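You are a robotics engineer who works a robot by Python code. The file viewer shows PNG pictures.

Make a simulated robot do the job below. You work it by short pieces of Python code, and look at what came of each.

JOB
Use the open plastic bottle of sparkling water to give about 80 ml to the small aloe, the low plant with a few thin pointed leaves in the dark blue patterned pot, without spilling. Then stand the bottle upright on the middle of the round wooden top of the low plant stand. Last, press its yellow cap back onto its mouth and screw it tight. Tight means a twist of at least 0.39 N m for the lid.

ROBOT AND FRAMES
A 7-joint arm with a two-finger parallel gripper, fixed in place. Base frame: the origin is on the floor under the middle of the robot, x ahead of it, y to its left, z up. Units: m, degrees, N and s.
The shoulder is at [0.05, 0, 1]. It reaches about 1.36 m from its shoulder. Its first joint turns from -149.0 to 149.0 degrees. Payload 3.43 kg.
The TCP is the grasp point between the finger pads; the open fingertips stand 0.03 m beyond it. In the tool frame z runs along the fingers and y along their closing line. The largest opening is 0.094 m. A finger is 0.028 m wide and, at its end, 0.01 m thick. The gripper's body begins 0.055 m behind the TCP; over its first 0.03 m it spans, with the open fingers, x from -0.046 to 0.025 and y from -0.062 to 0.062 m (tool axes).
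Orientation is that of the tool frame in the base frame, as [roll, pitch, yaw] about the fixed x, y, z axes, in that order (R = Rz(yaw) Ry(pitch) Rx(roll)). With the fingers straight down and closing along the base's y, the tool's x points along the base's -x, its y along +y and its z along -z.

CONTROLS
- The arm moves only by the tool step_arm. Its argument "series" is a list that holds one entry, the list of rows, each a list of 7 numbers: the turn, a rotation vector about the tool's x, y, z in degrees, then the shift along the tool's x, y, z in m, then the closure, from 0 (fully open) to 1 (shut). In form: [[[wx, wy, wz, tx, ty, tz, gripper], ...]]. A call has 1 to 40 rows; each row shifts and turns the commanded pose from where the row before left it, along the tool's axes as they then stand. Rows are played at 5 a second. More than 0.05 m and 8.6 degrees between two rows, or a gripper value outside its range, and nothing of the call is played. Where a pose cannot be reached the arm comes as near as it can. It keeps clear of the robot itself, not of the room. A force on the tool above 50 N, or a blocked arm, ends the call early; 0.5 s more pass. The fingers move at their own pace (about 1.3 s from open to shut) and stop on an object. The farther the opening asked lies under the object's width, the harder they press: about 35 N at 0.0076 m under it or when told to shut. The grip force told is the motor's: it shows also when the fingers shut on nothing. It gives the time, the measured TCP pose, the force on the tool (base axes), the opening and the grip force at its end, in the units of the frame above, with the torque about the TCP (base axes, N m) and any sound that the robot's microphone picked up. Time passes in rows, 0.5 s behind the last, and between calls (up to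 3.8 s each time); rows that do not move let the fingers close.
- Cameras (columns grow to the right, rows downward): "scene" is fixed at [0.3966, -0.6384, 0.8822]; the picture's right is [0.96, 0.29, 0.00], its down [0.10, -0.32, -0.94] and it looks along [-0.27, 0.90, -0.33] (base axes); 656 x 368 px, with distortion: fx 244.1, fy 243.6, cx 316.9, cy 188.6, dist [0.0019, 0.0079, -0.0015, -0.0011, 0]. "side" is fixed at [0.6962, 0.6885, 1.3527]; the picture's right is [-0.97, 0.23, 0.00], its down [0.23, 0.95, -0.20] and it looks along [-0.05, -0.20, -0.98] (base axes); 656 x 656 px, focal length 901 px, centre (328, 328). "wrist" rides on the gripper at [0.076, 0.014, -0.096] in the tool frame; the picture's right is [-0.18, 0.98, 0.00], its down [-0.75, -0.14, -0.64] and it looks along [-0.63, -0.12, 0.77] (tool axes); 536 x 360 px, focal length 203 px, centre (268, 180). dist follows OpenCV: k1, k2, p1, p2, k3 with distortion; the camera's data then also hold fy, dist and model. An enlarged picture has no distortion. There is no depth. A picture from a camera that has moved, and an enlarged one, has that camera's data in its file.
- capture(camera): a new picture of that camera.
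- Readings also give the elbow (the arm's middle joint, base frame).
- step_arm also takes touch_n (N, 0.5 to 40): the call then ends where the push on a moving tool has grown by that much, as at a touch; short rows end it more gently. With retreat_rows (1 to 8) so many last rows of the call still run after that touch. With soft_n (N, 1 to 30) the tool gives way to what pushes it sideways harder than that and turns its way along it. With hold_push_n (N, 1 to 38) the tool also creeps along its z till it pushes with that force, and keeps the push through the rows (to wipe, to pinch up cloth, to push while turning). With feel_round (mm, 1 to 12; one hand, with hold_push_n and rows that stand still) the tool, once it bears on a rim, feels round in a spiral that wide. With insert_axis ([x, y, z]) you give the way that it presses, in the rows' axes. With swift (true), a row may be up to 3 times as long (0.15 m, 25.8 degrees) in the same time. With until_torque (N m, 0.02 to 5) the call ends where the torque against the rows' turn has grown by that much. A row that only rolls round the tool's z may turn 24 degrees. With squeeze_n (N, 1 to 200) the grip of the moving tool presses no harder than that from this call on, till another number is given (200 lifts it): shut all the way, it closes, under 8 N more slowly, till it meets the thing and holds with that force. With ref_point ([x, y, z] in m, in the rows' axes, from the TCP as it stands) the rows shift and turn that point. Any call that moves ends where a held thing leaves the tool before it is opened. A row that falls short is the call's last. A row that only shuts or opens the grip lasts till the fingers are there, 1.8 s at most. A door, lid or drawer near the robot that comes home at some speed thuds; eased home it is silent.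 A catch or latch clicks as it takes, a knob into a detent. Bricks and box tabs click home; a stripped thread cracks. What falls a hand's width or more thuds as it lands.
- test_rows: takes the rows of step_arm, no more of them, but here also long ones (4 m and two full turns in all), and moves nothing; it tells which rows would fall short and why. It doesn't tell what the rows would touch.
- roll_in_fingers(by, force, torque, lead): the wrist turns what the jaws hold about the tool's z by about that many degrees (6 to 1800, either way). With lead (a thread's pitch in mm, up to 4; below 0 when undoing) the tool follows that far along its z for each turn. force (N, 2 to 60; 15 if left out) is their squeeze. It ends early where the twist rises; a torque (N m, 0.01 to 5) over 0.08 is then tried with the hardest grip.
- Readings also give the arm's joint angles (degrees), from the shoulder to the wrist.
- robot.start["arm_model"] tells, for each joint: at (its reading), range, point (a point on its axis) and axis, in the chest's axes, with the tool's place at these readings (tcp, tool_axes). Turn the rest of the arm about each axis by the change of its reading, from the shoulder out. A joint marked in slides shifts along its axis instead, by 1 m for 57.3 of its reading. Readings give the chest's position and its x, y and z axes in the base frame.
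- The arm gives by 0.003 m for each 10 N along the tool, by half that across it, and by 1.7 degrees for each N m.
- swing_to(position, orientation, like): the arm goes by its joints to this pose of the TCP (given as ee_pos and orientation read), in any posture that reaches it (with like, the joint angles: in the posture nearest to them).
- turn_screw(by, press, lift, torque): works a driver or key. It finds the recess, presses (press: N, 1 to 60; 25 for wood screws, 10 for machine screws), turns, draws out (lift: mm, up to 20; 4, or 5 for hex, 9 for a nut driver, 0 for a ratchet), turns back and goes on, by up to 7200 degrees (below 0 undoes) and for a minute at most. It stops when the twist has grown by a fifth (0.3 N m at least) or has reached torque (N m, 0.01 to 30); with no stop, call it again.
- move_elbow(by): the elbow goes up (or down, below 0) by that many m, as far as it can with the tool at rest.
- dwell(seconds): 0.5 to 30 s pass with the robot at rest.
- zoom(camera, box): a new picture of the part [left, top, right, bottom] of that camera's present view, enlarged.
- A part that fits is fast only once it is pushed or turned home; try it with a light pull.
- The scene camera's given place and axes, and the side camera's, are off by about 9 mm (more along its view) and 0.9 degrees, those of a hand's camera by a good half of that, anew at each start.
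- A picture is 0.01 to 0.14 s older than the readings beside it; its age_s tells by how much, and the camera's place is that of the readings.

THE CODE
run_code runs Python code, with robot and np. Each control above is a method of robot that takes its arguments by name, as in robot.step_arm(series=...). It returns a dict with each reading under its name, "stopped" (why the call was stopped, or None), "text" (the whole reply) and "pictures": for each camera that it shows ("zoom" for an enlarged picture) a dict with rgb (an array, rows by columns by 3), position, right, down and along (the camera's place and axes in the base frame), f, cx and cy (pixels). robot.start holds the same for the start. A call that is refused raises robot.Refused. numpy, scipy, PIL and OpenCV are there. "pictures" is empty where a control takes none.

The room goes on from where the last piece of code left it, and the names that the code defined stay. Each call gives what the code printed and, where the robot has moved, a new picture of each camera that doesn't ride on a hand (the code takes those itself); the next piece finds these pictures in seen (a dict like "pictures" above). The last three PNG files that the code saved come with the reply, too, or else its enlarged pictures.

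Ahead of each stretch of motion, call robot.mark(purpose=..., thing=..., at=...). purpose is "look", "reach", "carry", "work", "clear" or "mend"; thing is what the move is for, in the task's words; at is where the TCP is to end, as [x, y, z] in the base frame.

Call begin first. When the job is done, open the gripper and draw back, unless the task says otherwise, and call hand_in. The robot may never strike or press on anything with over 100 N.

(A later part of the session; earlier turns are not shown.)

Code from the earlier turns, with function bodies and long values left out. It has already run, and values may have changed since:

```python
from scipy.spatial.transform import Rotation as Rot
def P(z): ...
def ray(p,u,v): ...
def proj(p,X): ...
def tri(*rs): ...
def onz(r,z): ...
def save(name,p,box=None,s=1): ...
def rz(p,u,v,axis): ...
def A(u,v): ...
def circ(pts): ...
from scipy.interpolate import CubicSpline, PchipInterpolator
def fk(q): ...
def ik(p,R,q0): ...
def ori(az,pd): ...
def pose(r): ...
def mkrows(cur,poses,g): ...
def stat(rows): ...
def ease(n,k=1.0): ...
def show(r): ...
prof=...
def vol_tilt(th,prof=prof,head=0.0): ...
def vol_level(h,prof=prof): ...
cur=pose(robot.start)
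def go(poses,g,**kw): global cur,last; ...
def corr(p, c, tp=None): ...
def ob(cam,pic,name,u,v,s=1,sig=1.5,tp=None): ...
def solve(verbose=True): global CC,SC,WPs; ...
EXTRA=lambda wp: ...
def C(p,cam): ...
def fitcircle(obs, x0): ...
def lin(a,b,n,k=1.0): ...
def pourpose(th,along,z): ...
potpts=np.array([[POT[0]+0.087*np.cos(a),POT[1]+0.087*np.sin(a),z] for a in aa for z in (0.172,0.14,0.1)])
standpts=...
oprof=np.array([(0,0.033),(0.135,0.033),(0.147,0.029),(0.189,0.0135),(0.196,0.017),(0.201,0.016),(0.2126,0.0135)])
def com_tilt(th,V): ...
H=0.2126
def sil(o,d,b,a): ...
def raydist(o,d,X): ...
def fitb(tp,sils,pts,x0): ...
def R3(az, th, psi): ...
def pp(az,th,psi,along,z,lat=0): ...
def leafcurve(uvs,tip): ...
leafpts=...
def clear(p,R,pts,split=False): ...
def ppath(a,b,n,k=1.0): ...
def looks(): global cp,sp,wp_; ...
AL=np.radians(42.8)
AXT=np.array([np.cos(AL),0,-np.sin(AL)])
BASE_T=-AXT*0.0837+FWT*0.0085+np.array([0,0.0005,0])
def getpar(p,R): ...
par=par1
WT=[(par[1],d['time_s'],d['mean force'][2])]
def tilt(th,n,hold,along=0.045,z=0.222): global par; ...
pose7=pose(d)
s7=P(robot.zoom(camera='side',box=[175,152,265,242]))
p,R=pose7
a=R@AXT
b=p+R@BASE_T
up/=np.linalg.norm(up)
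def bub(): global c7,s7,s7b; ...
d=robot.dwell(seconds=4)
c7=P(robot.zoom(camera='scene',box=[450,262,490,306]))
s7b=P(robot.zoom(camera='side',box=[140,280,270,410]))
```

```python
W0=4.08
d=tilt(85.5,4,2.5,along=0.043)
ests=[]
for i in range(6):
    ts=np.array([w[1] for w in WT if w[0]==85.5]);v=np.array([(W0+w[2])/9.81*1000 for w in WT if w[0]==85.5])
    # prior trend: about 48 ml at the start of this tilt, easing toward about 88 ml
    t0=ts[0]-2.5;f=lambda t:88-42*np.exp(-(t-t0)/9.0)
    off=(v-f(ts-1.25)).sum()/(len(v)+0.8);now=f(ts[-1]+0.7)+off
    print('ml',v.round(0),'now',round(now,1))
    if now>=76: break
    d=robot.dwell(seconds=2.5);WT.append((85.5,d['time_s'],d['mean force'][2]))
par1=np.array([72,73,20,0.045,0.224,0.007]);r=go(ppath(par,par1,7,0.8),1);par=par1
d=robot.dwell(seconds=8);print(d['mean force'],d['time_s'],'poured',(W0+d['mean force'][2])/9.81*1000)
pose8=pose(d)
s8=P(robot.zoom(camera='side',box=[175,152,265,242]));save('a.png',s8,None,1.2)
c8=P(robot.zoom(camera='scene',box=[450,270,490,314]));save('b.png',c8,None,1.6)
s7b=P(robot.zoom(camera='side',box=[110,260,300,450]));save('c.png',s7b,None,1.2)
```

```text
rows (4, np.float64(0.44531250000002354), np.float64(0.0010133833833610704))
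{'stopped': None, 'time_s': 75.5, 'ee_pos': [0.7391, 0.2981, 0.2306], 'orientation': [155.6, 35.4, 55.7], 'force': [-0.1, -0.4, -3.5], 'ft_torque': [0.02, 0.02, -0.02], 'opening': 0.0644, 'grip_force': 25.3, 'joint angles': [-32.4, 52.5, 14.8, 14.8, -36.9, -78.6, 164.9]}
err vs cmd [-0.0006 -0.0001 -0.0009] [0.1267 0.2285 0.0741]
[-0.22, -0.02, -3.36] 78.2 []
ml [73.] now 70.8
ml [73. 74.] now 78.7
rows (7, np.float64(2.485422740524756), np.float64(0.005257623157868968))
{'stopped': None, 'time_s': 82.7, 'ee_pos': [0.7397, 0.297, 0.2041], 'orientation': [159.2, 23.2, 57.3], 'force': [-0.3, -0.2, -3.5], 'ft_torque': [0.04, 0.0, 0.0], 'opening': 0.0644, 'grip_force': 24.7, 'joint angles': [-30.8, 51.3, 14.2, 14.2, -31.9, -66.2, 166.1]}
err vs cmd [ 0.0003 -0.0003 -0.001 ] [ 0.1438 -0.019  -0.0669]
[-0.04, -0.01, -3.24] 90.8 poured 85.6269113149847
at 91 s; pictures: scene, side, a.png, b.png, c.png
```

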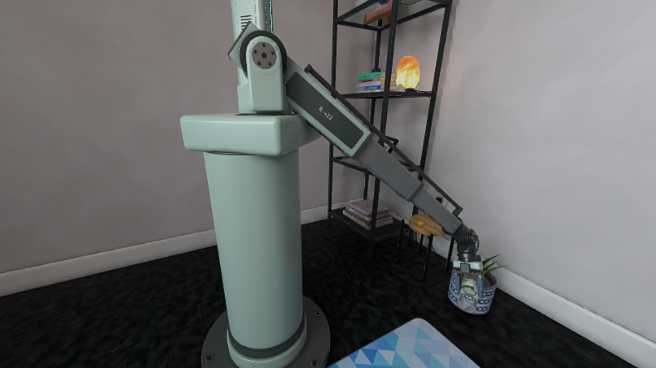

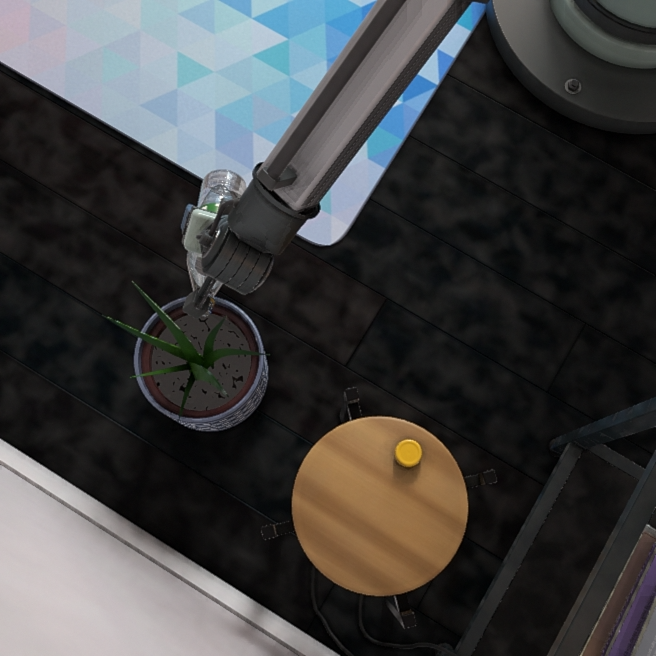

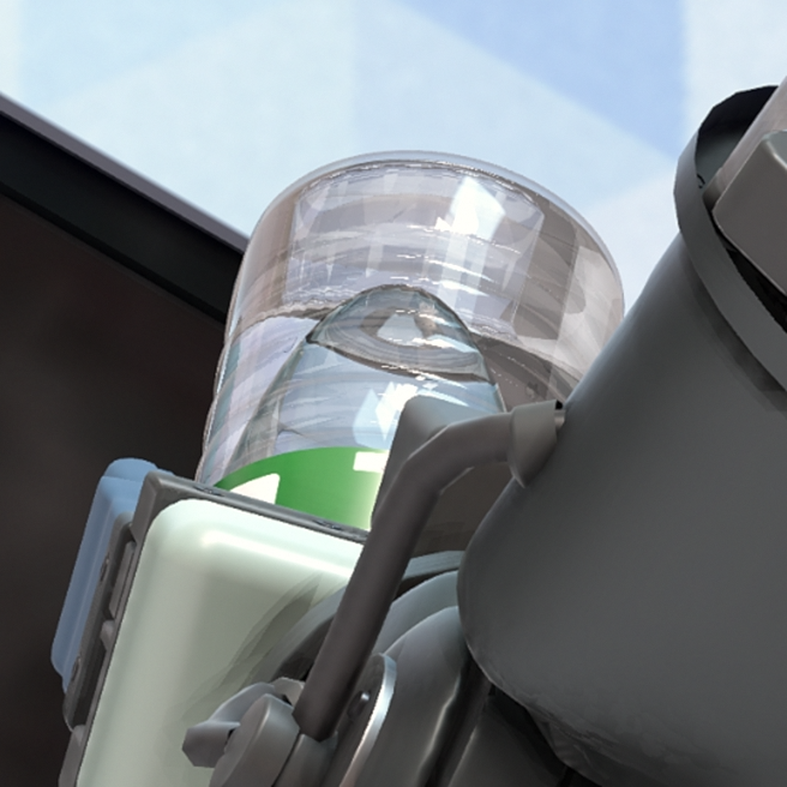

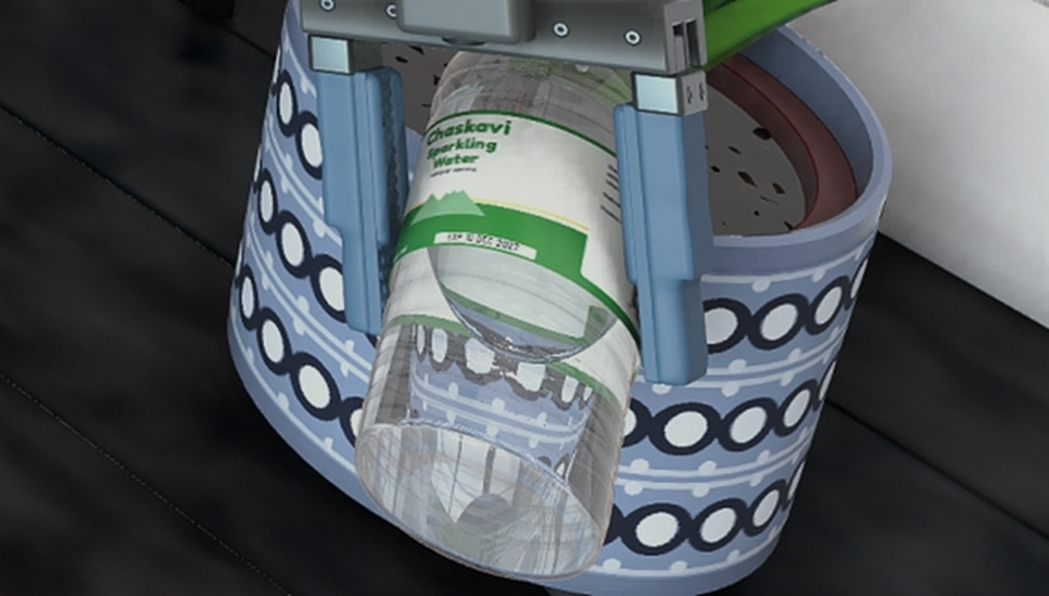

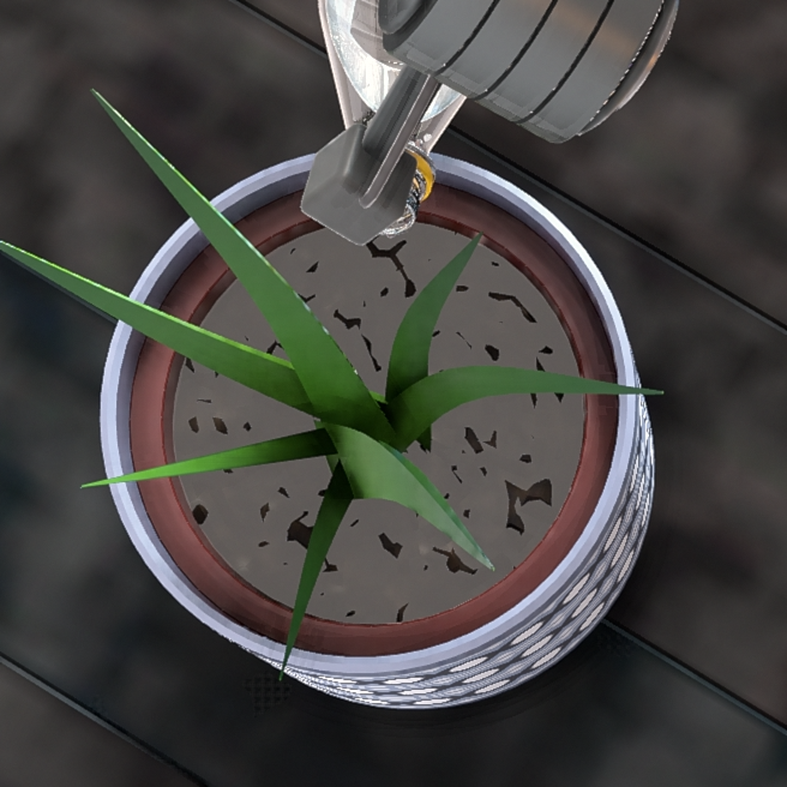

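```python
def stip(pic,uv,tp):
    p,R=tp;a=R@AXT;b=p+R@BASE_T;up=np.array([0,0,1])-a*a[2];up/=np.linalg.norm(up)
    ss=np.linspace(0,0.1,201);e=[np.linalg.norm(proj(pic,b+a*s+up*0.031)-uv) for s in ss];return ss[np.argmin(e)],np.degrees(np.arccos(a[2]))
c7o=dict(c8);
sA,tA=0.0435,79.33
sB,tB=stip(C(c8,'scene'),np.array([545,358])/1.6,pose8);print(sB,tB,stip(C(s8,'side'),np.array([405,287])/1.2,pose8))
def vol_tip(th,s,k=0.975):
    z=np.linspace(prof[0,0],prof[-1,0],2000);r=np.interp(z,prof[:,0],prof[:,1])*k;t=np.radians(th)
    x0=(z-s)/np.tan(t)-0.0318*k;c=np.clip(x0/r,-1,1);return (r*r*(np.arccos(c)-c*np.sqrt(1-c*c))).sum()*(z[1]-z[0])*1e6
for o in (0,-1,-2,-3): print(o,vol_tip(tA+o,sA),vol_tip(tB+o,sB),vol_tip(tA+o,sA)-vol_tip(tB+o,sB))
BT=np.array([0.628,0.701,0.2875])
Rup=ori(71,np.degrees(AL));pup=BT+[0,0,0.02]-Rup@BASE_T;print(pup)
e1=pp(72,48,12,0.09,0.285,0.005)[0]
Wc=np.array([[*cur[0],72,73,20],[*e1,72,48,12],[0.70,0.33,0.32,71,20,3],[0.655,0.46,0.41,71,4,0],[0.632,0.61,0.42,71,0,0],[*pup,71,0,0]])
cs3=CubicSpline([0,0.2,0.42,0.63,0.84,1],Wc,bc_type='natural')
path=[(w[:3],R3(*w[3:])) for w in cs3(ease(34,0.9))]
q=np.array(last['joint angles'])
for (p,R),w in zip(path,cs3(ease(34,0.9))):
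    q=ik(p,R,q);print(p,w[4].round(1),q.round(0),clear(p,R,leafpts),clear(p,R,potpts),clear(p,R,standpts))
print(stat(mkrows(cur,path,1)))
```

```text
0.0335 72.88069426111613 (np.float64(0.035500000000000004), np.float64(72.88069426111613))
0 439.09782622200123 356.8816518947735 82.21617432722775
-1 429.36380323764257 347.0736824621609 82.29012077548168
-2 419.3753084710651 337.52895579270296 81.84635267836217
-3 409.34673965250795 328.2526912679462 81.09404838456175
[0.6248 0.6931 0.3912]
[0.7394 0.2962 0.2047] 72.4 [-31.  51.  14.  14. -32. -66. 166.] 0.018 0.024 0.16
[0.7394 0.2943 0.2041] 71.2 [-30.  51.  14.  14. -31. -65. 165.] 0.02 0.025 0.165
[0.7395 0.2915 0.2032] 69.5 [-30.  51.  14.  14. -30. -63. 164.] 0.022 0.028 0.173
[0.7395 0.2881 0.2023] 67.4 [-29.  51.  14.  14. -28. -61. 163.] 0.025 0.031 0.182
[0.7394 0.2842 0.2014] 64.8 [-28.  51.  14.  14. -26. -59. 161.] 0.03 0.035 0.193
[0.7391 0.2802 0.2011] 61.8 [-27.  51.  13.  13. -24. -56. 159.] 0.035 0.04 0.206
[0.7386 0.2764 0.2018] 58.3 [-26.  51.  13.  13. -21. -53. 157.] 0.041 0.046 0.221
[0.7375 0.2735 0.2043] 54.5 [-25.  51.  13.  13. -17. -50. 153.] 0.047 0.053 0.229
[0.7357 0.2721 0.2096] 50.3 [-24.  51.  12.  12. -12. -47. 149.] 0.054 0.061 0.231
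[0.7329 0.2731 0.2188] 45.7 [-23.  51.  12.  12.  -7. -44. 143.] 0.062 0.071 0.233
[0.7289 0.2771 0.2325] 40.8 [-22.  51.  12.  12.  -0. -42. 137.] 0.073 0.082 0.234
[0.7236 0.2845 0.2501] 35.7 [-22.  51.  11.  11.   8. -40. 131.] 0.085 0.09 0.235
[0.7172 0.2954 0.2708] 30.5 [-21.  52.  11.  11.  16. -38. 124.] 0.088 0.093 0.231
[0.7096 0.3098 0.2937] 25.4 [-21.  52.  10.  10.  24. -38. 117.] 0.09 0.091 0.22
[0.7011 0.3277 0.3173] 20.5 [-22.  53.  10.  10.  31. -37. 111.] 0.088 0.087 0.2
[0.6917 0.3489 0.3402] 16.2 [-23.  53.   9.   9.  38. -37. 106.] 0.08 0.093 0.18
[0.6821 0.373  0.3616] 12.3 [-24.  54.   9.   9.  44. -36. 102.] 0.069 0.107 0.162
[0.6725 0.3996 0.3806] 9.0 [-26.  54.   8.   8.  49. -35. 100.] 0.063 0.124 0.144
[0.6635 0.428  0.3967] 6.3 [-28.  55.   8.   8.  52. -34.  98.] 0.056 0.14 0.114
[0.6556 0.4576 0.4092] 4.1 [-30.  56.   8.   8.  55. -33.  98.] 0.046 0.155 0.087
[0.649  0.4878 0.4178] 2.6 [-33.  56.   8.   8.  57. -31.  98.] 0.049 0.166 0.067
[0.6437 0.5176 0.4228] 1.5 [-35.  57.   9.   9.  58. -30.  99.] 0.058 0.175 0.056
[0.6394 0.546  0.4248] 0.8 [-37.  57.   9.   9.  58. -29. 101.] 0.072 0.182 0.054
[0.6361 0.5723 0.4245] 0.3 [-39.  58.   9.   9.  58. -27. 102.] 0.088 0.189 0.053
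[0.6334 0.5959 0.4223] 0.1 [-40.  58.   9.   9.  57. -26. 104.] 0.105 0.195 0.051
[0.6314 0.6163 0.4187] -0.0 [-42.  58.  10.  10.  56. -25. 106.] 0.12 0.201 0.043
[0.6297 0.6336 0.4144] -0.1 [-43.  58.  10.  10.  56. -25. 107.] 0.132 0.206 0.036
[0.6284 0.6483 0.4097] -0.1 [-44.  58.  10.  10.  55. -24. 108.] 0.141 0.21 0.031
[0.6274 0.6607 0.4051] -0.1 [-45.  58.  11.  11.  55. -24. 109.] 0.147 0.214 0.029
[0.6265 0.6711 0.4009] -0.1 [-45.  58.  11.  11.  54. -23. 110.] 0.153 0.217 0.029
[0.6258 0.6796 0.3972] -0.0 [-46.  58.  11.  11.  54. -23. 111.] 0.154 0.22 0.026
[0.6253 0.6861 0.3943] -0.0 [-46.  58.  11.  11.  54. -23. 111.] 0.156 0.222 0.023
[0.625  0.6907 0.3923] -0.0 [-46.  58.  11.  11.  53. -22. 111.] 0.157 0.224 0.021
[0.6248 0.6931 0.3912] 0.0 [-46.  58.  11.  11.  53. -22. 112.] 0.158 0.225 0.02
(34, np.float64(5.424594628257256), np.float64(0.034047496074333196))
at 91 s; pictures: none, as the robot has not moved
```

```python
robot.mark(purpose='carry',thing='open plastic bottle of sparkling water',at=[0.625,0.693,0.371])
r=go(path,1)
pose9=pose(r)
s9=P(robot.zoom(camera='side',box=[325,450,445,570]));save('a.png',s9,None,1.4)
c9=P(robot.zoom(camera='scene',box=[408,172,462,236]));save('b.png',c9,None,2.4)
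w9=P(robot.capture(camera='wrist'));save('c.png',w9,None,2)
p,R=pose9
for s in (0,0.125,H-0.0135,H): print(s,proj(C(s9,'side'),p+R@(BASE_T+AXT*s))*1.4,proj(C(c9,'scene'),p+R@(BASE_T+AXT*s))*2.4)
```

```text
rows (34, np.float64(5.424594628257256), np.float64(0.034047496074333196))
{'stopped': None, 'time_s': 98.0, 'ee_pos': [0.6253, 0.6936, 0.3919], 'orientation': [179.8, -47.2, 71.0], 'force': [-0.5, 0.8, -3.3], 'ft_torque': [-0.04, 0.01, 0.01], 'opening': 0.0644, 'grip_force': 25.0, 'joint angles': [-46.4, 58.4, 11.5, 11.5, 53.4, -22.4, 111.5]}
err vs cmd [0.0005 0.0005 0.0007] [-0.0442 -0.1285 -0.1467]
0 [417.0583 432.476 ] [710.6343 651.4069]
0.125 [481.5785 430.1317] [759.4955 350.8726]
0.1991 [528.8848 428.4129] [789.9156 163.766 ]
0.2126 [538.4161 428.0666] [795.5806 128.9217]
at 98 s; pictures: scene, side, a.png, b.png, c.png
```

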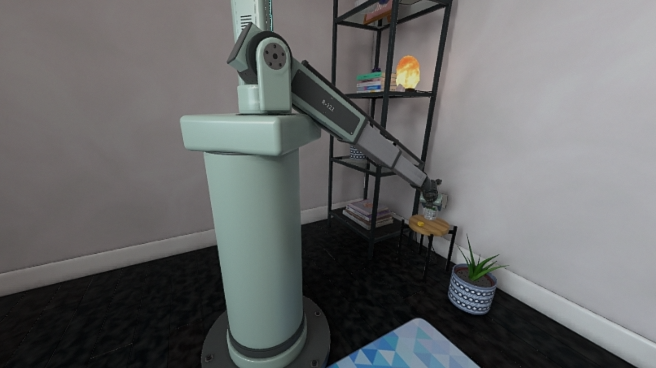

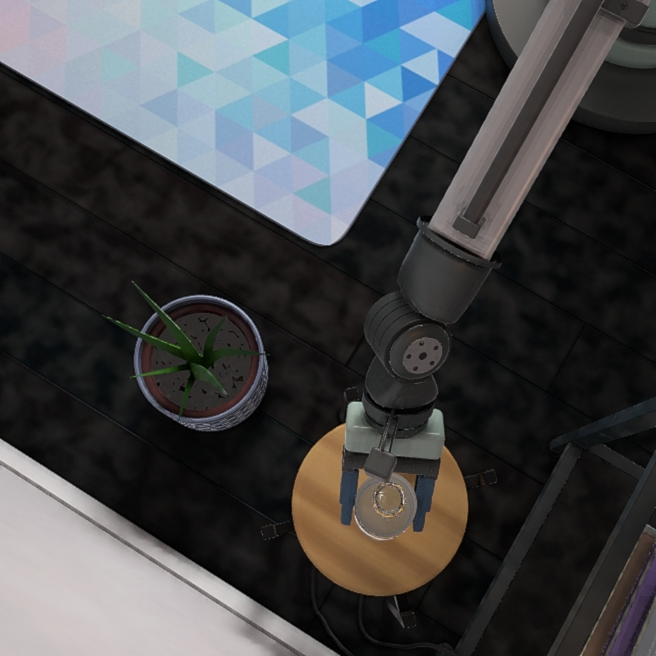

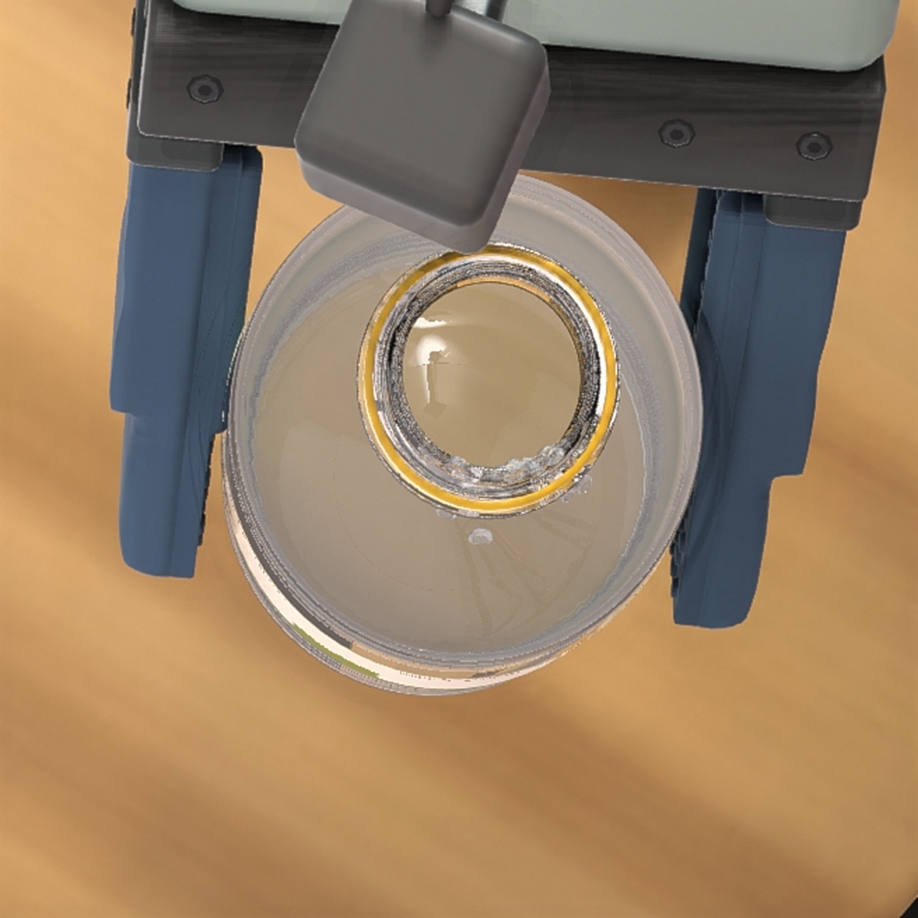

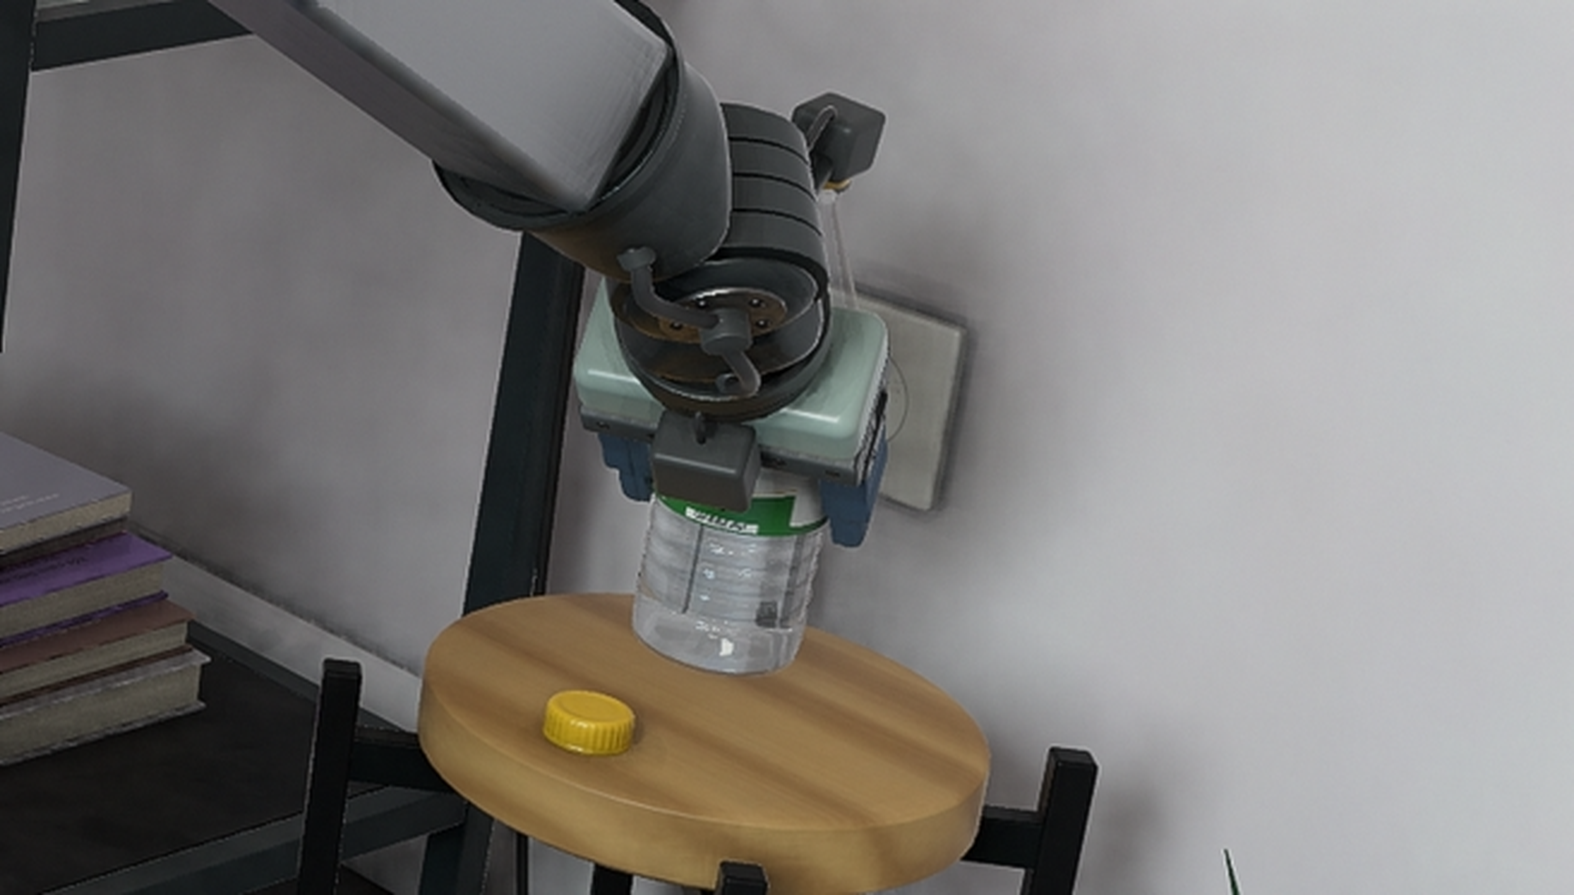

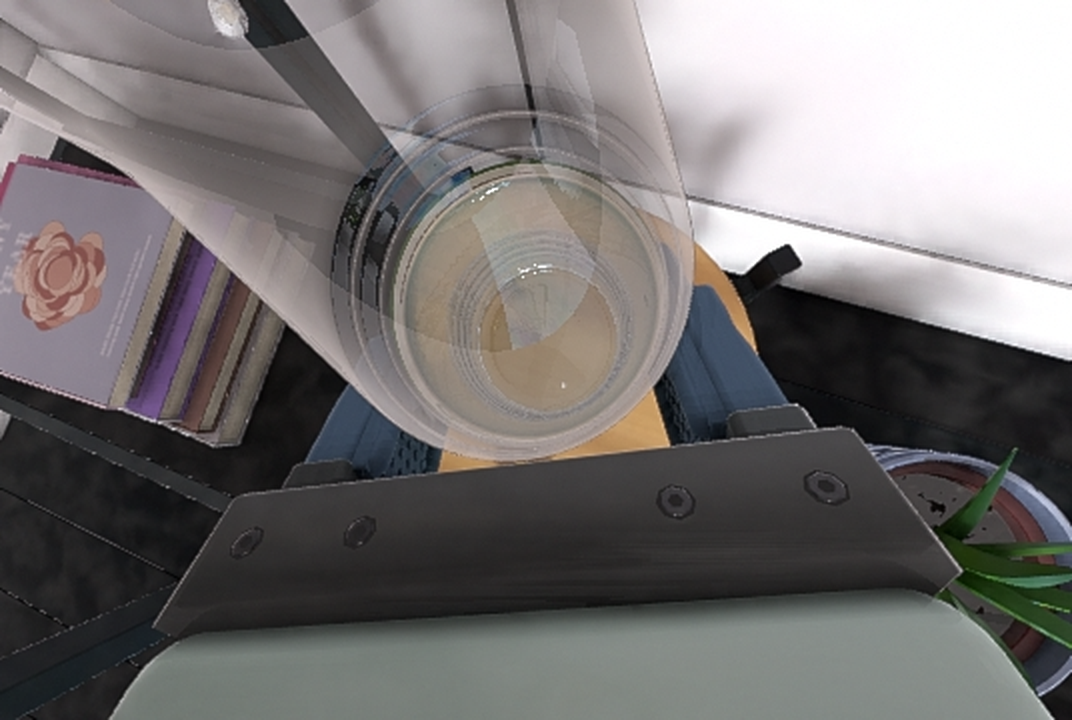

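```python
s9c,c9c,w9c=C(s9,'side'),C(c9,'scene'),C(w9,'wrist')
sils=[(s9c,np.array(q)/1.4) for q in [(222,470),(258,600),(340,675),(430,696),(510,680),(703,420),(660,255),(560,185),(300,245),(232,370)]]
sils+=[(c9c,np.array(q)/2.4) for q in [(633,615),(640,550),(808,625),(824,545)]]
sils+=[(w9c,np.array(q)/2) for q in [(230,275),(350,385),(430,445),(520,460),(620,420),(675,345),(694,255),(678,160),(640,20)]]
pts=[(s9c,(489/1.4,380/1.4),H-0.014),(c9c,(718/2.4,640/2.4),0.002)]
x,e=fitb(pose9,sils,pts,[46,0.083,0.012,0.0005,1.0]);print(x,e)
x2,e2=fitb(pose9,sils[:14],pts,[46,0.083,0.012,0.0005,1.0]);print(x2,e2)
```

```text
[45.6012  0.0855  0.0107  0.0013  1.3266] [-2.6 -1.8 -0.8 -0.4 -0.6 -1.8  1.3  1.4 -0.4 -1.  -2.6 -1.5 -0.4 -0.3
 -0.9 -1.1 -0.8 -0.8 -1.  -1.7 -1.5 -0.6 -0.  -0.9  2.3  0.1 -2.1 -0.2
 -1.5  0.7]
[45.8286  0.083   0.0098  0.0017  1.5035] [-2.7 -1.4 -0.2  0.2  0.2 -1.6  0.6  0.3 -1.5 -1.6 -2.1 -1.4 -0.4 -0.4
 -0.8  0.7  0.1 -1.9  0.5  0.4  0.8]
at 98 s; pictures: none, as the robot has not moved
```

```python
al=np.radians(46.0);AXT=np.array([np.cos(al),np.radians(1.3),-np.sin(al)]);AXT/=np.linalg.norm(AXT);FWT=np.array([np.sin(al),0,np.cos(al)])
BASE_T=-AXT*0.084+FWT*0.010+np.array([0,0.0015,0])
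a=cur[1]@AXT;rv=np.cross(a,[0,0,1]);Rn=Rot.from_rotvec(rv/np.linalg.norm(rv)*np.arcsin(np.linalg.norm(rv))).as_matrix()@cur[1]
pA=BT+[0,0,0.007]-Rn@BASE_T;print(pA,cur[0])
robot.mark(purpose='carry',thing='open plastic bottle of sparkling water',at=[float(v) for v in pA-[0,0,0.007]])
path=lin(cur,(pA,Rn),5,0.6)+[(pA-[0,0,0.002*i],Rn) for i in range(1,7)]
r=go(path,1,touch_n=3.0);print(r['text'])
pose10=pose(r)
s10=P(robot.zoom(camera='side',box=[325,450,445,570]));save('a.png',s10,None,1.4)
c10=P(robot.zoom(camera='scene',box=[408,195,462,236]));save('b.png',c10,None,2)
```

```text
[0.6233 0.692  0.3785] [0.6248 0.6931 0.3912]
rows (11, np.float64(0.8896589300857423), np.float64(0.003312888648932811))
{'stopped': "stopped in row 10: the force on the tool changed by as much as was asked; the commanded pose now lies on the row's line, as far along as the tool got", 'time_s': 100.5, 'ee_pos': [0.6246, 0.6918, 0.3724], 'orientation': [178.4, -44.1, 72.2], 'force': [-0.1, 0.5, -2.9], 'ft_torque': [-0.04, 0.02, -0.02], 'opening': 0.0644, 'grip_force': 24.7, 'joint angles': [-46.9, 57.8, 11.7, 11.7, 45.6, -22.4, 118.0]}
err vs cmd [ 0.0013 -0.0002  0.0059] [0.1541 0.1066 0.0525]
time_s: 100.5
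ee_pos: [0.6246, 0.6918, 0.3724]
orientation: [178.4, -44.1, 72.2]
force: [-0.1, 0.5, -2.9]
ft_torque: [-0.04, 0.02, -0.02]
opening: 0.0644
grip_force: 24.7
joint angles: [-46.9, 57.8, 11.7, 11.7, 45.6, -22.4, 118.0]
elbow: [0.5173, 0.4986, 0.5688]
joints allow a turn about the tool's z of: [50.0, -290.0]
chest position: [0.0004, 0.0005, 0.9989]
chest axes: [[1.0, 0.0, -0.0001], [0.0, 1.0, -0.0001], [0.0001, 0.0001, 1.0]]
stopped in row 10: the force on the tool changed by as much as was asked; the commanded pose now lies on the row's line, as far along as the tool got
at 100 s; pictures: scene, side, a.png, b.png
```

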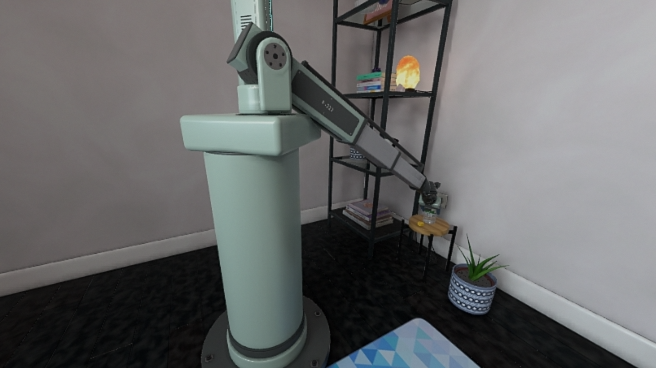

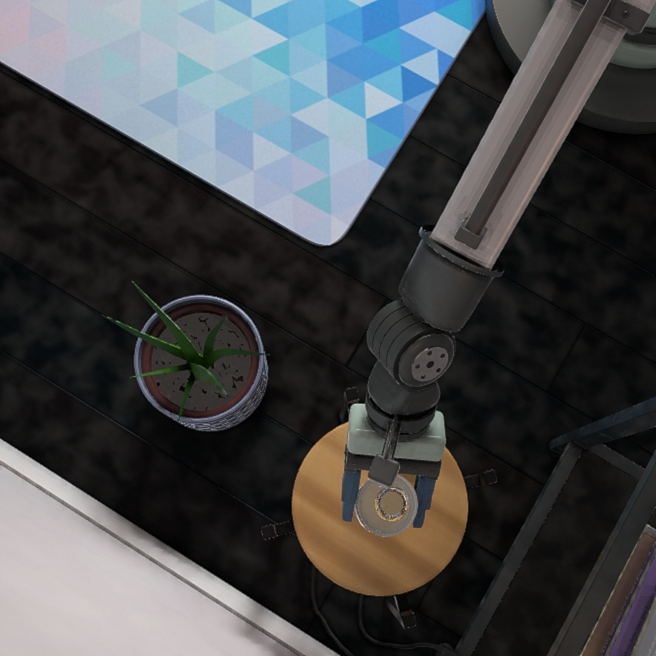

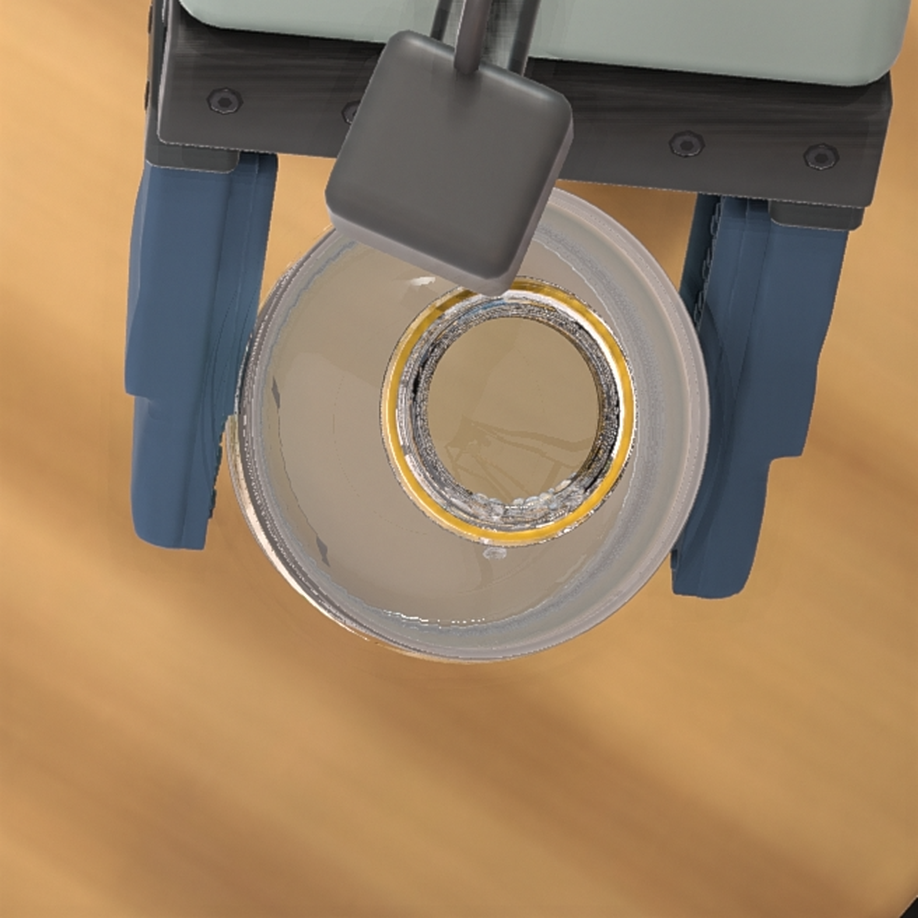

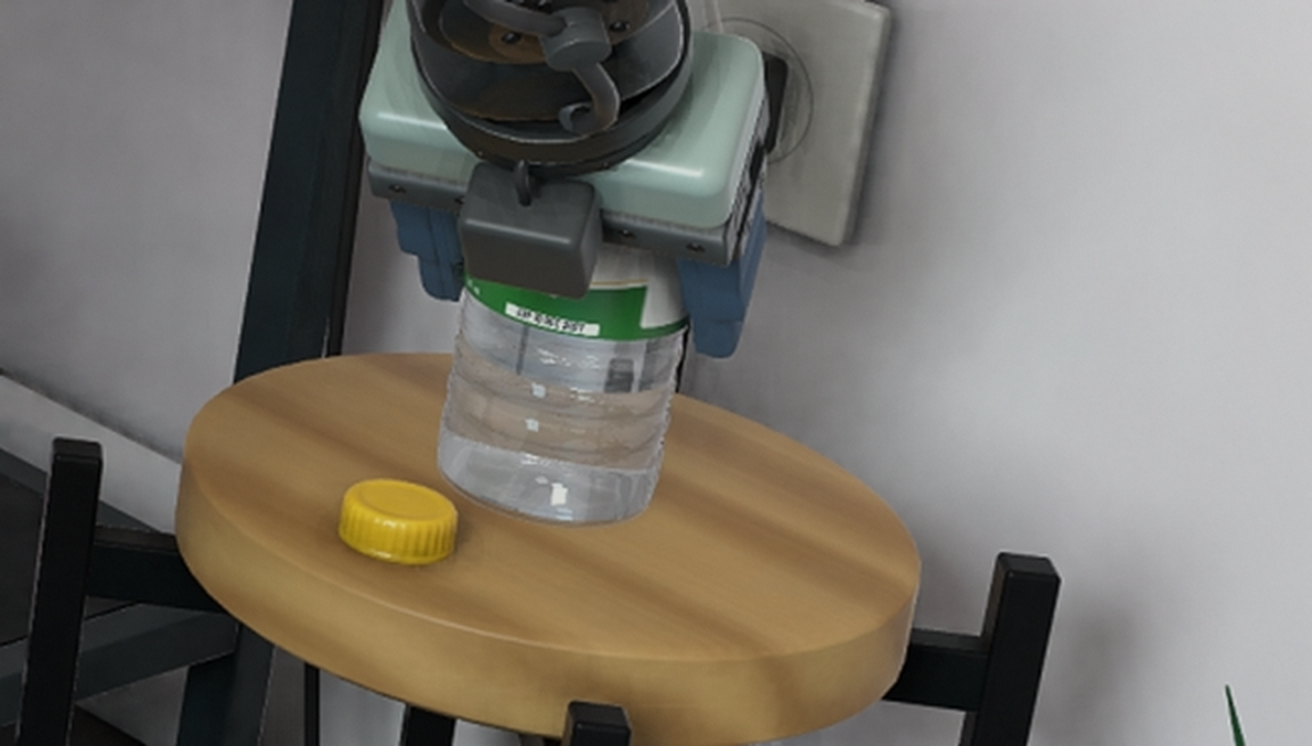

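```python
s10c=C(s10,'side')
print('ring',onz(ray(s10c,508/1.4,411/1.4),0.487),'body',circ([onz(ray(s10c,*np.array(q)/1.4),0.41)[:2] for q in [(236,420),(708,420),(470,660),(620,215)]]))
BOT=np.array([0.6285,0.701]);CAP=np.array([0.5807,0.6501]);TOP=0.2875
u=(CAP-BOT);print('cap distance',np.linalg.norm(u));u/=np.linalg.norm(u);AZC=np.degrees(np.arctan2(u[1],u[0]))%360;print(AZC)
def botpts(B):
    out=[]
    for s in np.linspace(0,H,44):
        rr=np.interp(s,*oprof.T)
        out+=[[B[0]+rr*np.cos(a),B[1]+rr*np.sin(a),TOP+s] for a in np.linspace(0,2*np.pi,48,endpoint=False)]
    return np.array(out)
def hclear(p,R,pts,op=0.094,split=False):
    l=(pts-p)@R
    def box(lo,hi): return np.linalg.norm(np.maximum(np.maximum(np.array(lo)-l,l-np.array(hi)),0),axis=1).min()
    def caps(A_,B_,r):
        A_,B_=np.array(A_),np.array(B_);u=np.clip((pts-A_)@(B_-A_)/((B_-A_)@(B_-A_)),0,1);return np.linalg.norm(pts-A_-np.outer(u,B_-A_),axis=1).min()-r
    wr=p-0.2*R[:,2];sh=np.array([0.05,0,1.0]);h=op/2;w=max(0.047,h+0.015)
    ds=[box([-.025,-w,-.11],[.025,w,-.055]),box([-.046,-.02,-.098],[0,.02,-.055]),box([-.016,h-.003,-.055],[.016,h+.015,.03]),box([-.016,-h-.015,-.055],[.016,-h+.003,.03]),
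        caps(p+R@[.083,.015,-.104],p+R@[.088,.016,-.11],0.021),caps(p+R@[.03,.005,-.125],p+R@[.085,.016,-.11],0.012),caps(p-0.11*R[:,2],wr,0.036),caps(wr,wr+(sh-wr)*0.4,0.056)]
    return np.round(ds,3) if split else round(float(min(ds)),3)
BP=botpts(BOT);post=np.array([[0.345+dx,0.675+dy,z] for z in np.linspace(0,1.2,60) for dx,dy in ((0.014,0),(0,-0.014))])
for t in (8,10,12,14):
    R=ori(AZC,90+t);tip=np.r_[CAP,TOP+0.002+0.014*np.sin(np.radians(t))];p=tip-0.03*R[:,2]
    print(t,p,hclear(p,R,BP,0.05,True))
TILT=11
Rc=ori(AZC,90+TILT)
# point of the pads that meets the cap's middle, in the tool frame
cur=(np.array([pA[0],pA[1],0.3724]),Rn)
p1=cur[0]-[0,0,0.0012]
pre=np.r_[CAP,TOP+0.005]-0.03*Rc[:,2]-0.04*Rc[:,2]+0.008*np.r_[u,0]
Wc=np.array([[*p1,71,46],[*(p1-0.06*Rn[:,2]),71,47],[0.583,0.592,0.445,90,62],[0.545,0.575,0.44,160,90],[0.548,0.606,0.395,212,100],[*pre,AZC,90+TILT]])
cs4=CubicSpline([0,0.13,0.33,0.6,0.84,1],Wc,bc_type='natural')
us=ease(32,0.6);res0=Rot.from_matrix(Rn@ori(71,46).T).as_rotvec()
path=[(w[:3],Rot.from_rotvec(res0*max(0,1-uu/0.3)).as_matrix()@ori(w[3],w[4])) for w,uu in zip(cs4(us),us)]
gs=[float(np.interp(uu,[0,0.4,0.75],[0,0,0.46])) for uu in us]
q=np.array(last['joint angles'])
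for (p,R),g in zip(path,gs):
    q=ik(p,R,q);print(p,q.round(0),hclear(p,R,BP,0.094*(1-g)),hclear(p,R,post),hclear(p,R,leafpts))
print(stat(mkrows((p1,Rn),path,gs)))
```

```text
ring [0.6287 0.6993 0.487 ] body (array([0.6272, 0.6991]), np.float64(0.032035055684999106))
cap distance 0.06982585481037801
226.79897209472958
8 [0.5778 0.6471 0.3212] [0.024 0.003 0.025 0.025 0.117 0.078 0.021 0.034]
10 [0.5771 0.6463 0.3215] [0.027 0.007 0.026 0.025 0.122 0.083 0.026 0.042]
12 [0.5764 0.6456 0.3218] [0.03  0.01  0.026 0.026 0.126 0.088 0.03  0.049]
14 [0.5757 0.6448 0.322 ] [0.033 0.013 0.026 0.026 0.129 0.093 0.035 0.057]
[0.6218 0.6879 0.3764] [-47.  58.  12.  12.  45. -22. 118.] -0.003 0.181 0.145
[0.6198 0.6828 0.3827] [-47.  58.  11.  11.  45. -22. 119.] 0.005 0.18 0.147
[0.6176 0.6767 0.39  ] [-46.  58.  11.  11.  45. -23. 119.] 0.009 0.18 0.147
[0.615  0.6697 0.3979] [-46.  58.  11.  11.  44. -23. 119.] 0.009 0.18 0.147
[0.6121 0.6618 0.4063] [-46.  59.  10.  10.  44. -24. 120.] 0.01 0.18 0.147
[0.6088 0.6528 0.4144] [-46.  59.  10.  10.  43. -25. 121.] 0.013 0.18 0.146
[0.6053 0.6428 0.422 ] [-45.  59.  10.  10.  41. -27. 121.] 0.017 0.181 0.145
[0.6014 0.6319 0.4287] [-45.  60.  10.  10.  39. -29. 122.] 0.024 0.182 0.145
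[0.5971 0.6206 0.4344] [-44.  61.   9.   9.  36. -33. 122.] 0.031 0.182 0.146
[0.5924 0.6094 0.4391] [-44.  61.   9.   9.  34. -37. 121.] 0.038 0.179 0.148
[0.5872 0.599  0.4428] [-43.  62.   9.   9.  31. -42. 119.] 0.044 0.174 0.151
[0.5815 0.5899 0.4457] [-43.  63.   9.   9.  27. -48. 115.] 0.049 0.17 0.155
[0.5752 0.5827 0.4477] [-43.  64.   9.   9.  24. -53. 111.] 0.049 0.169 0.161
[0.5688 0.5774 0.4489] [-44.  64.   9.   9.  20. -58. 105.] 0.048 0.172 0.169
[0.5623 0.574  0.449 ] [-45.  65.  10.  10.  15. -62.  98.] 0.05 0.171 0.178
[0.5563 0.5724 0.448 ] [-46.  65.  10.  10.  10. -65.  90.] 0.055 0.147 0.189
[0.5509 0.5724 0.4457] [-47.  65.  10.  10.   6. -66.  82.] 0.063 0.125 0.199
[0.5466 0.5739 0.4421] [-49.  65.  10.  10.   2. -65.  73.] 0.066 0.107 0.207
[0.5436 0.5765 0.4373] [-50.  64.  10.  10.  -2. -64.  65.] 0.067 0.096 0.2
[0.5419 0.5802 0.4313] [-51.  64.  10.  10.  -4. -62.  56.] 0.068 0.094 0.19
[0.5414 0.5846 0.4245] [-51.  63.  10.  10.  -5. -59.  48.] 0.068 0.096 0.179
[0.5419 0.5896 0.4172] [-51.  63.  10.  10.  -5. -57.  40.] 0.069 0.103 0.169
[0.5433 0.5949 0.4097] [-51.  62.  10.  10.  -5. -55.  33.] 0.068 0.109 0.161
[0.5454 0.6004 0.4023] [-51.  62.  10.  10.  -5. -53.  27.] 0.067 0.116 0.154
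[0.5479 0.6058 0.3952] [-51.  62.  10.  10.  -4. -52.  22.] 0.06 0.122 0.15
[0.5508 0.6111 0.3886] [-51.  61.  10.  10.  -4. -51.  18.] 0.054 0.124 0.146
[0.5538 0.6161 0.3826] [-51.  61.  11.  11.  -3. -51.  14.] 0.048 0.125 0.144
[0.5567 0.6208 0.3771] [-51.  61.  11.  11.  -2. -50.  12.] 0.042 0.126 0.143
[0.5596 0.625  0.3722] [-51.  61.  11.  11.  -2. -50.   9.] 0.037 0.126 0.142
[0.5621 0.6287 0.3678] [-51.  61.  11.  11.  -2. -50.   8.] 0.032 0.127 0.142
[0.5643 0.6319 0.3642] [-51.  61.  11.  11.  -1. -50.   6.] 0.027 0.127 0.141
[0.5661 0.6345 0.3612] [-51.  60.  11.  11.  -1. -49.   5.] 0.024 0.128 0.14
(32, np.float64(12.300138447981391), np.float64(0.013341610099655619))
at 100 s; pictures: none, as the robot has not moved
```

```python
def retime(fn,vr=7.8,vt=0.028,ramp=3):
    us=np.linspace(0,1,400);ps=[fn(u) for u in us]
    c=[0]
    for a,b in zip(ps[:-1],ps[1:]):
        c.append(c[-1]+np.hypot(np.degrees(Rot.from_matrix(a[1].T@b[1]).magnitude())/vr,np.linalg.norm(a[0]-b[0])/vt))
    c=np.array(c);n=int(np.ceil(c[-1]+ramp));k=np.arange(n)+0.5
    v=np.minimum(1,np.minimum(k/ramp,(n-k)/ramp));s=np.cumsum(v);s*=c[-1]/s[-1]
    uu=np.interp(s,c,us);return [fn(x) for x in uu],uu
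BOT=np.array([0.6282,0.6992]);BP=botpts(BOT)
def fn(uu):
    w=cs4(uu);return w[:3],Rot.from_rotvec(res0*max(0,1-uu/0.3)).as_matrix()@ori(w[3],w[4])
path,us=retime(fn,vt=0.025);gs=[float(np.interp(x,[0,0.4,0.75],[0,0,0.46])) for x in us]
print(stat(mkrows((p1,Rn),path,gs)))
robot.mark(purpose='clear',thing='open plastic bottle of sparkling water',at=[float(v) for v in p1-0.06*Rn[:,2]])
r=go([(p1,Rn),(p1,Rn),(p1,Rn)],[1,1,0])
assert r['opening']>0.09
robot.mark(purpose='reach',thing='yellow cap',at=[0.5768,0.646,0.3217])
r=go(path,gs)
pose11=pose(r)
w11=P(robot.capture(camera='wrist'));save('a.png',w11,None,2)
c11=P(robot.zoom(camera='scene',box=[400,175,462,236]));save('b.png',c11,None,2.2)
s11=P(robot.zoom(camera='side',box=[325,420,475,570]));save('c.png',s11,None,1.4)
```

```text
(30, np.float64(7.623300606285773), np.float64(0.024260850674988548))
rows (3, np.float64(0.0), np.float64(0.001199999999999979))
{'stopped': None, 'time_s': 101.8, 'ee_pos': [0.6238, 0.6925, 0.3716], 'orientation': [178.3, -44.1, 72.3], 'force': [-0.3, 0.7, 1.4], 'ft_torque': [0.0, -0.01, 0.02], 'opening': 0.0937, 'grip_force': 0.1, 'joint angles': [-46.9, 57.8, 11.7, 11.7, 45.7, -22.2, 117.8]}
err vs cmd [0.0005 0.0005 0.0004] [0.1321 0.0383 0.0829]
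rows (30, np.float64(7.623300606285773), np.float64(0.024260850674988548))
{'stopped': None, 'time_s': 108.4, 'ee_pos': [0.5677, 0.6355, 0.362], 'orientation': [-179.8, 10.9, -133.3], 'force': [0.9, -0.2, 0.0], 'ft_torque': [0.04, -0.03, 0.0], 'opening': 0.0508, 'grip_force': 0.1, 'joint angles': [-51.1, 60.6, 11.4, 11.4, -1.3, -49.6, 5.1]}
err vs cmd [0.0016 0.001  0.0008] [-0.2074 -0.0745 -0.137 ]
at 108 s; pictures: scene, side, a.png, b.png, c.png
```

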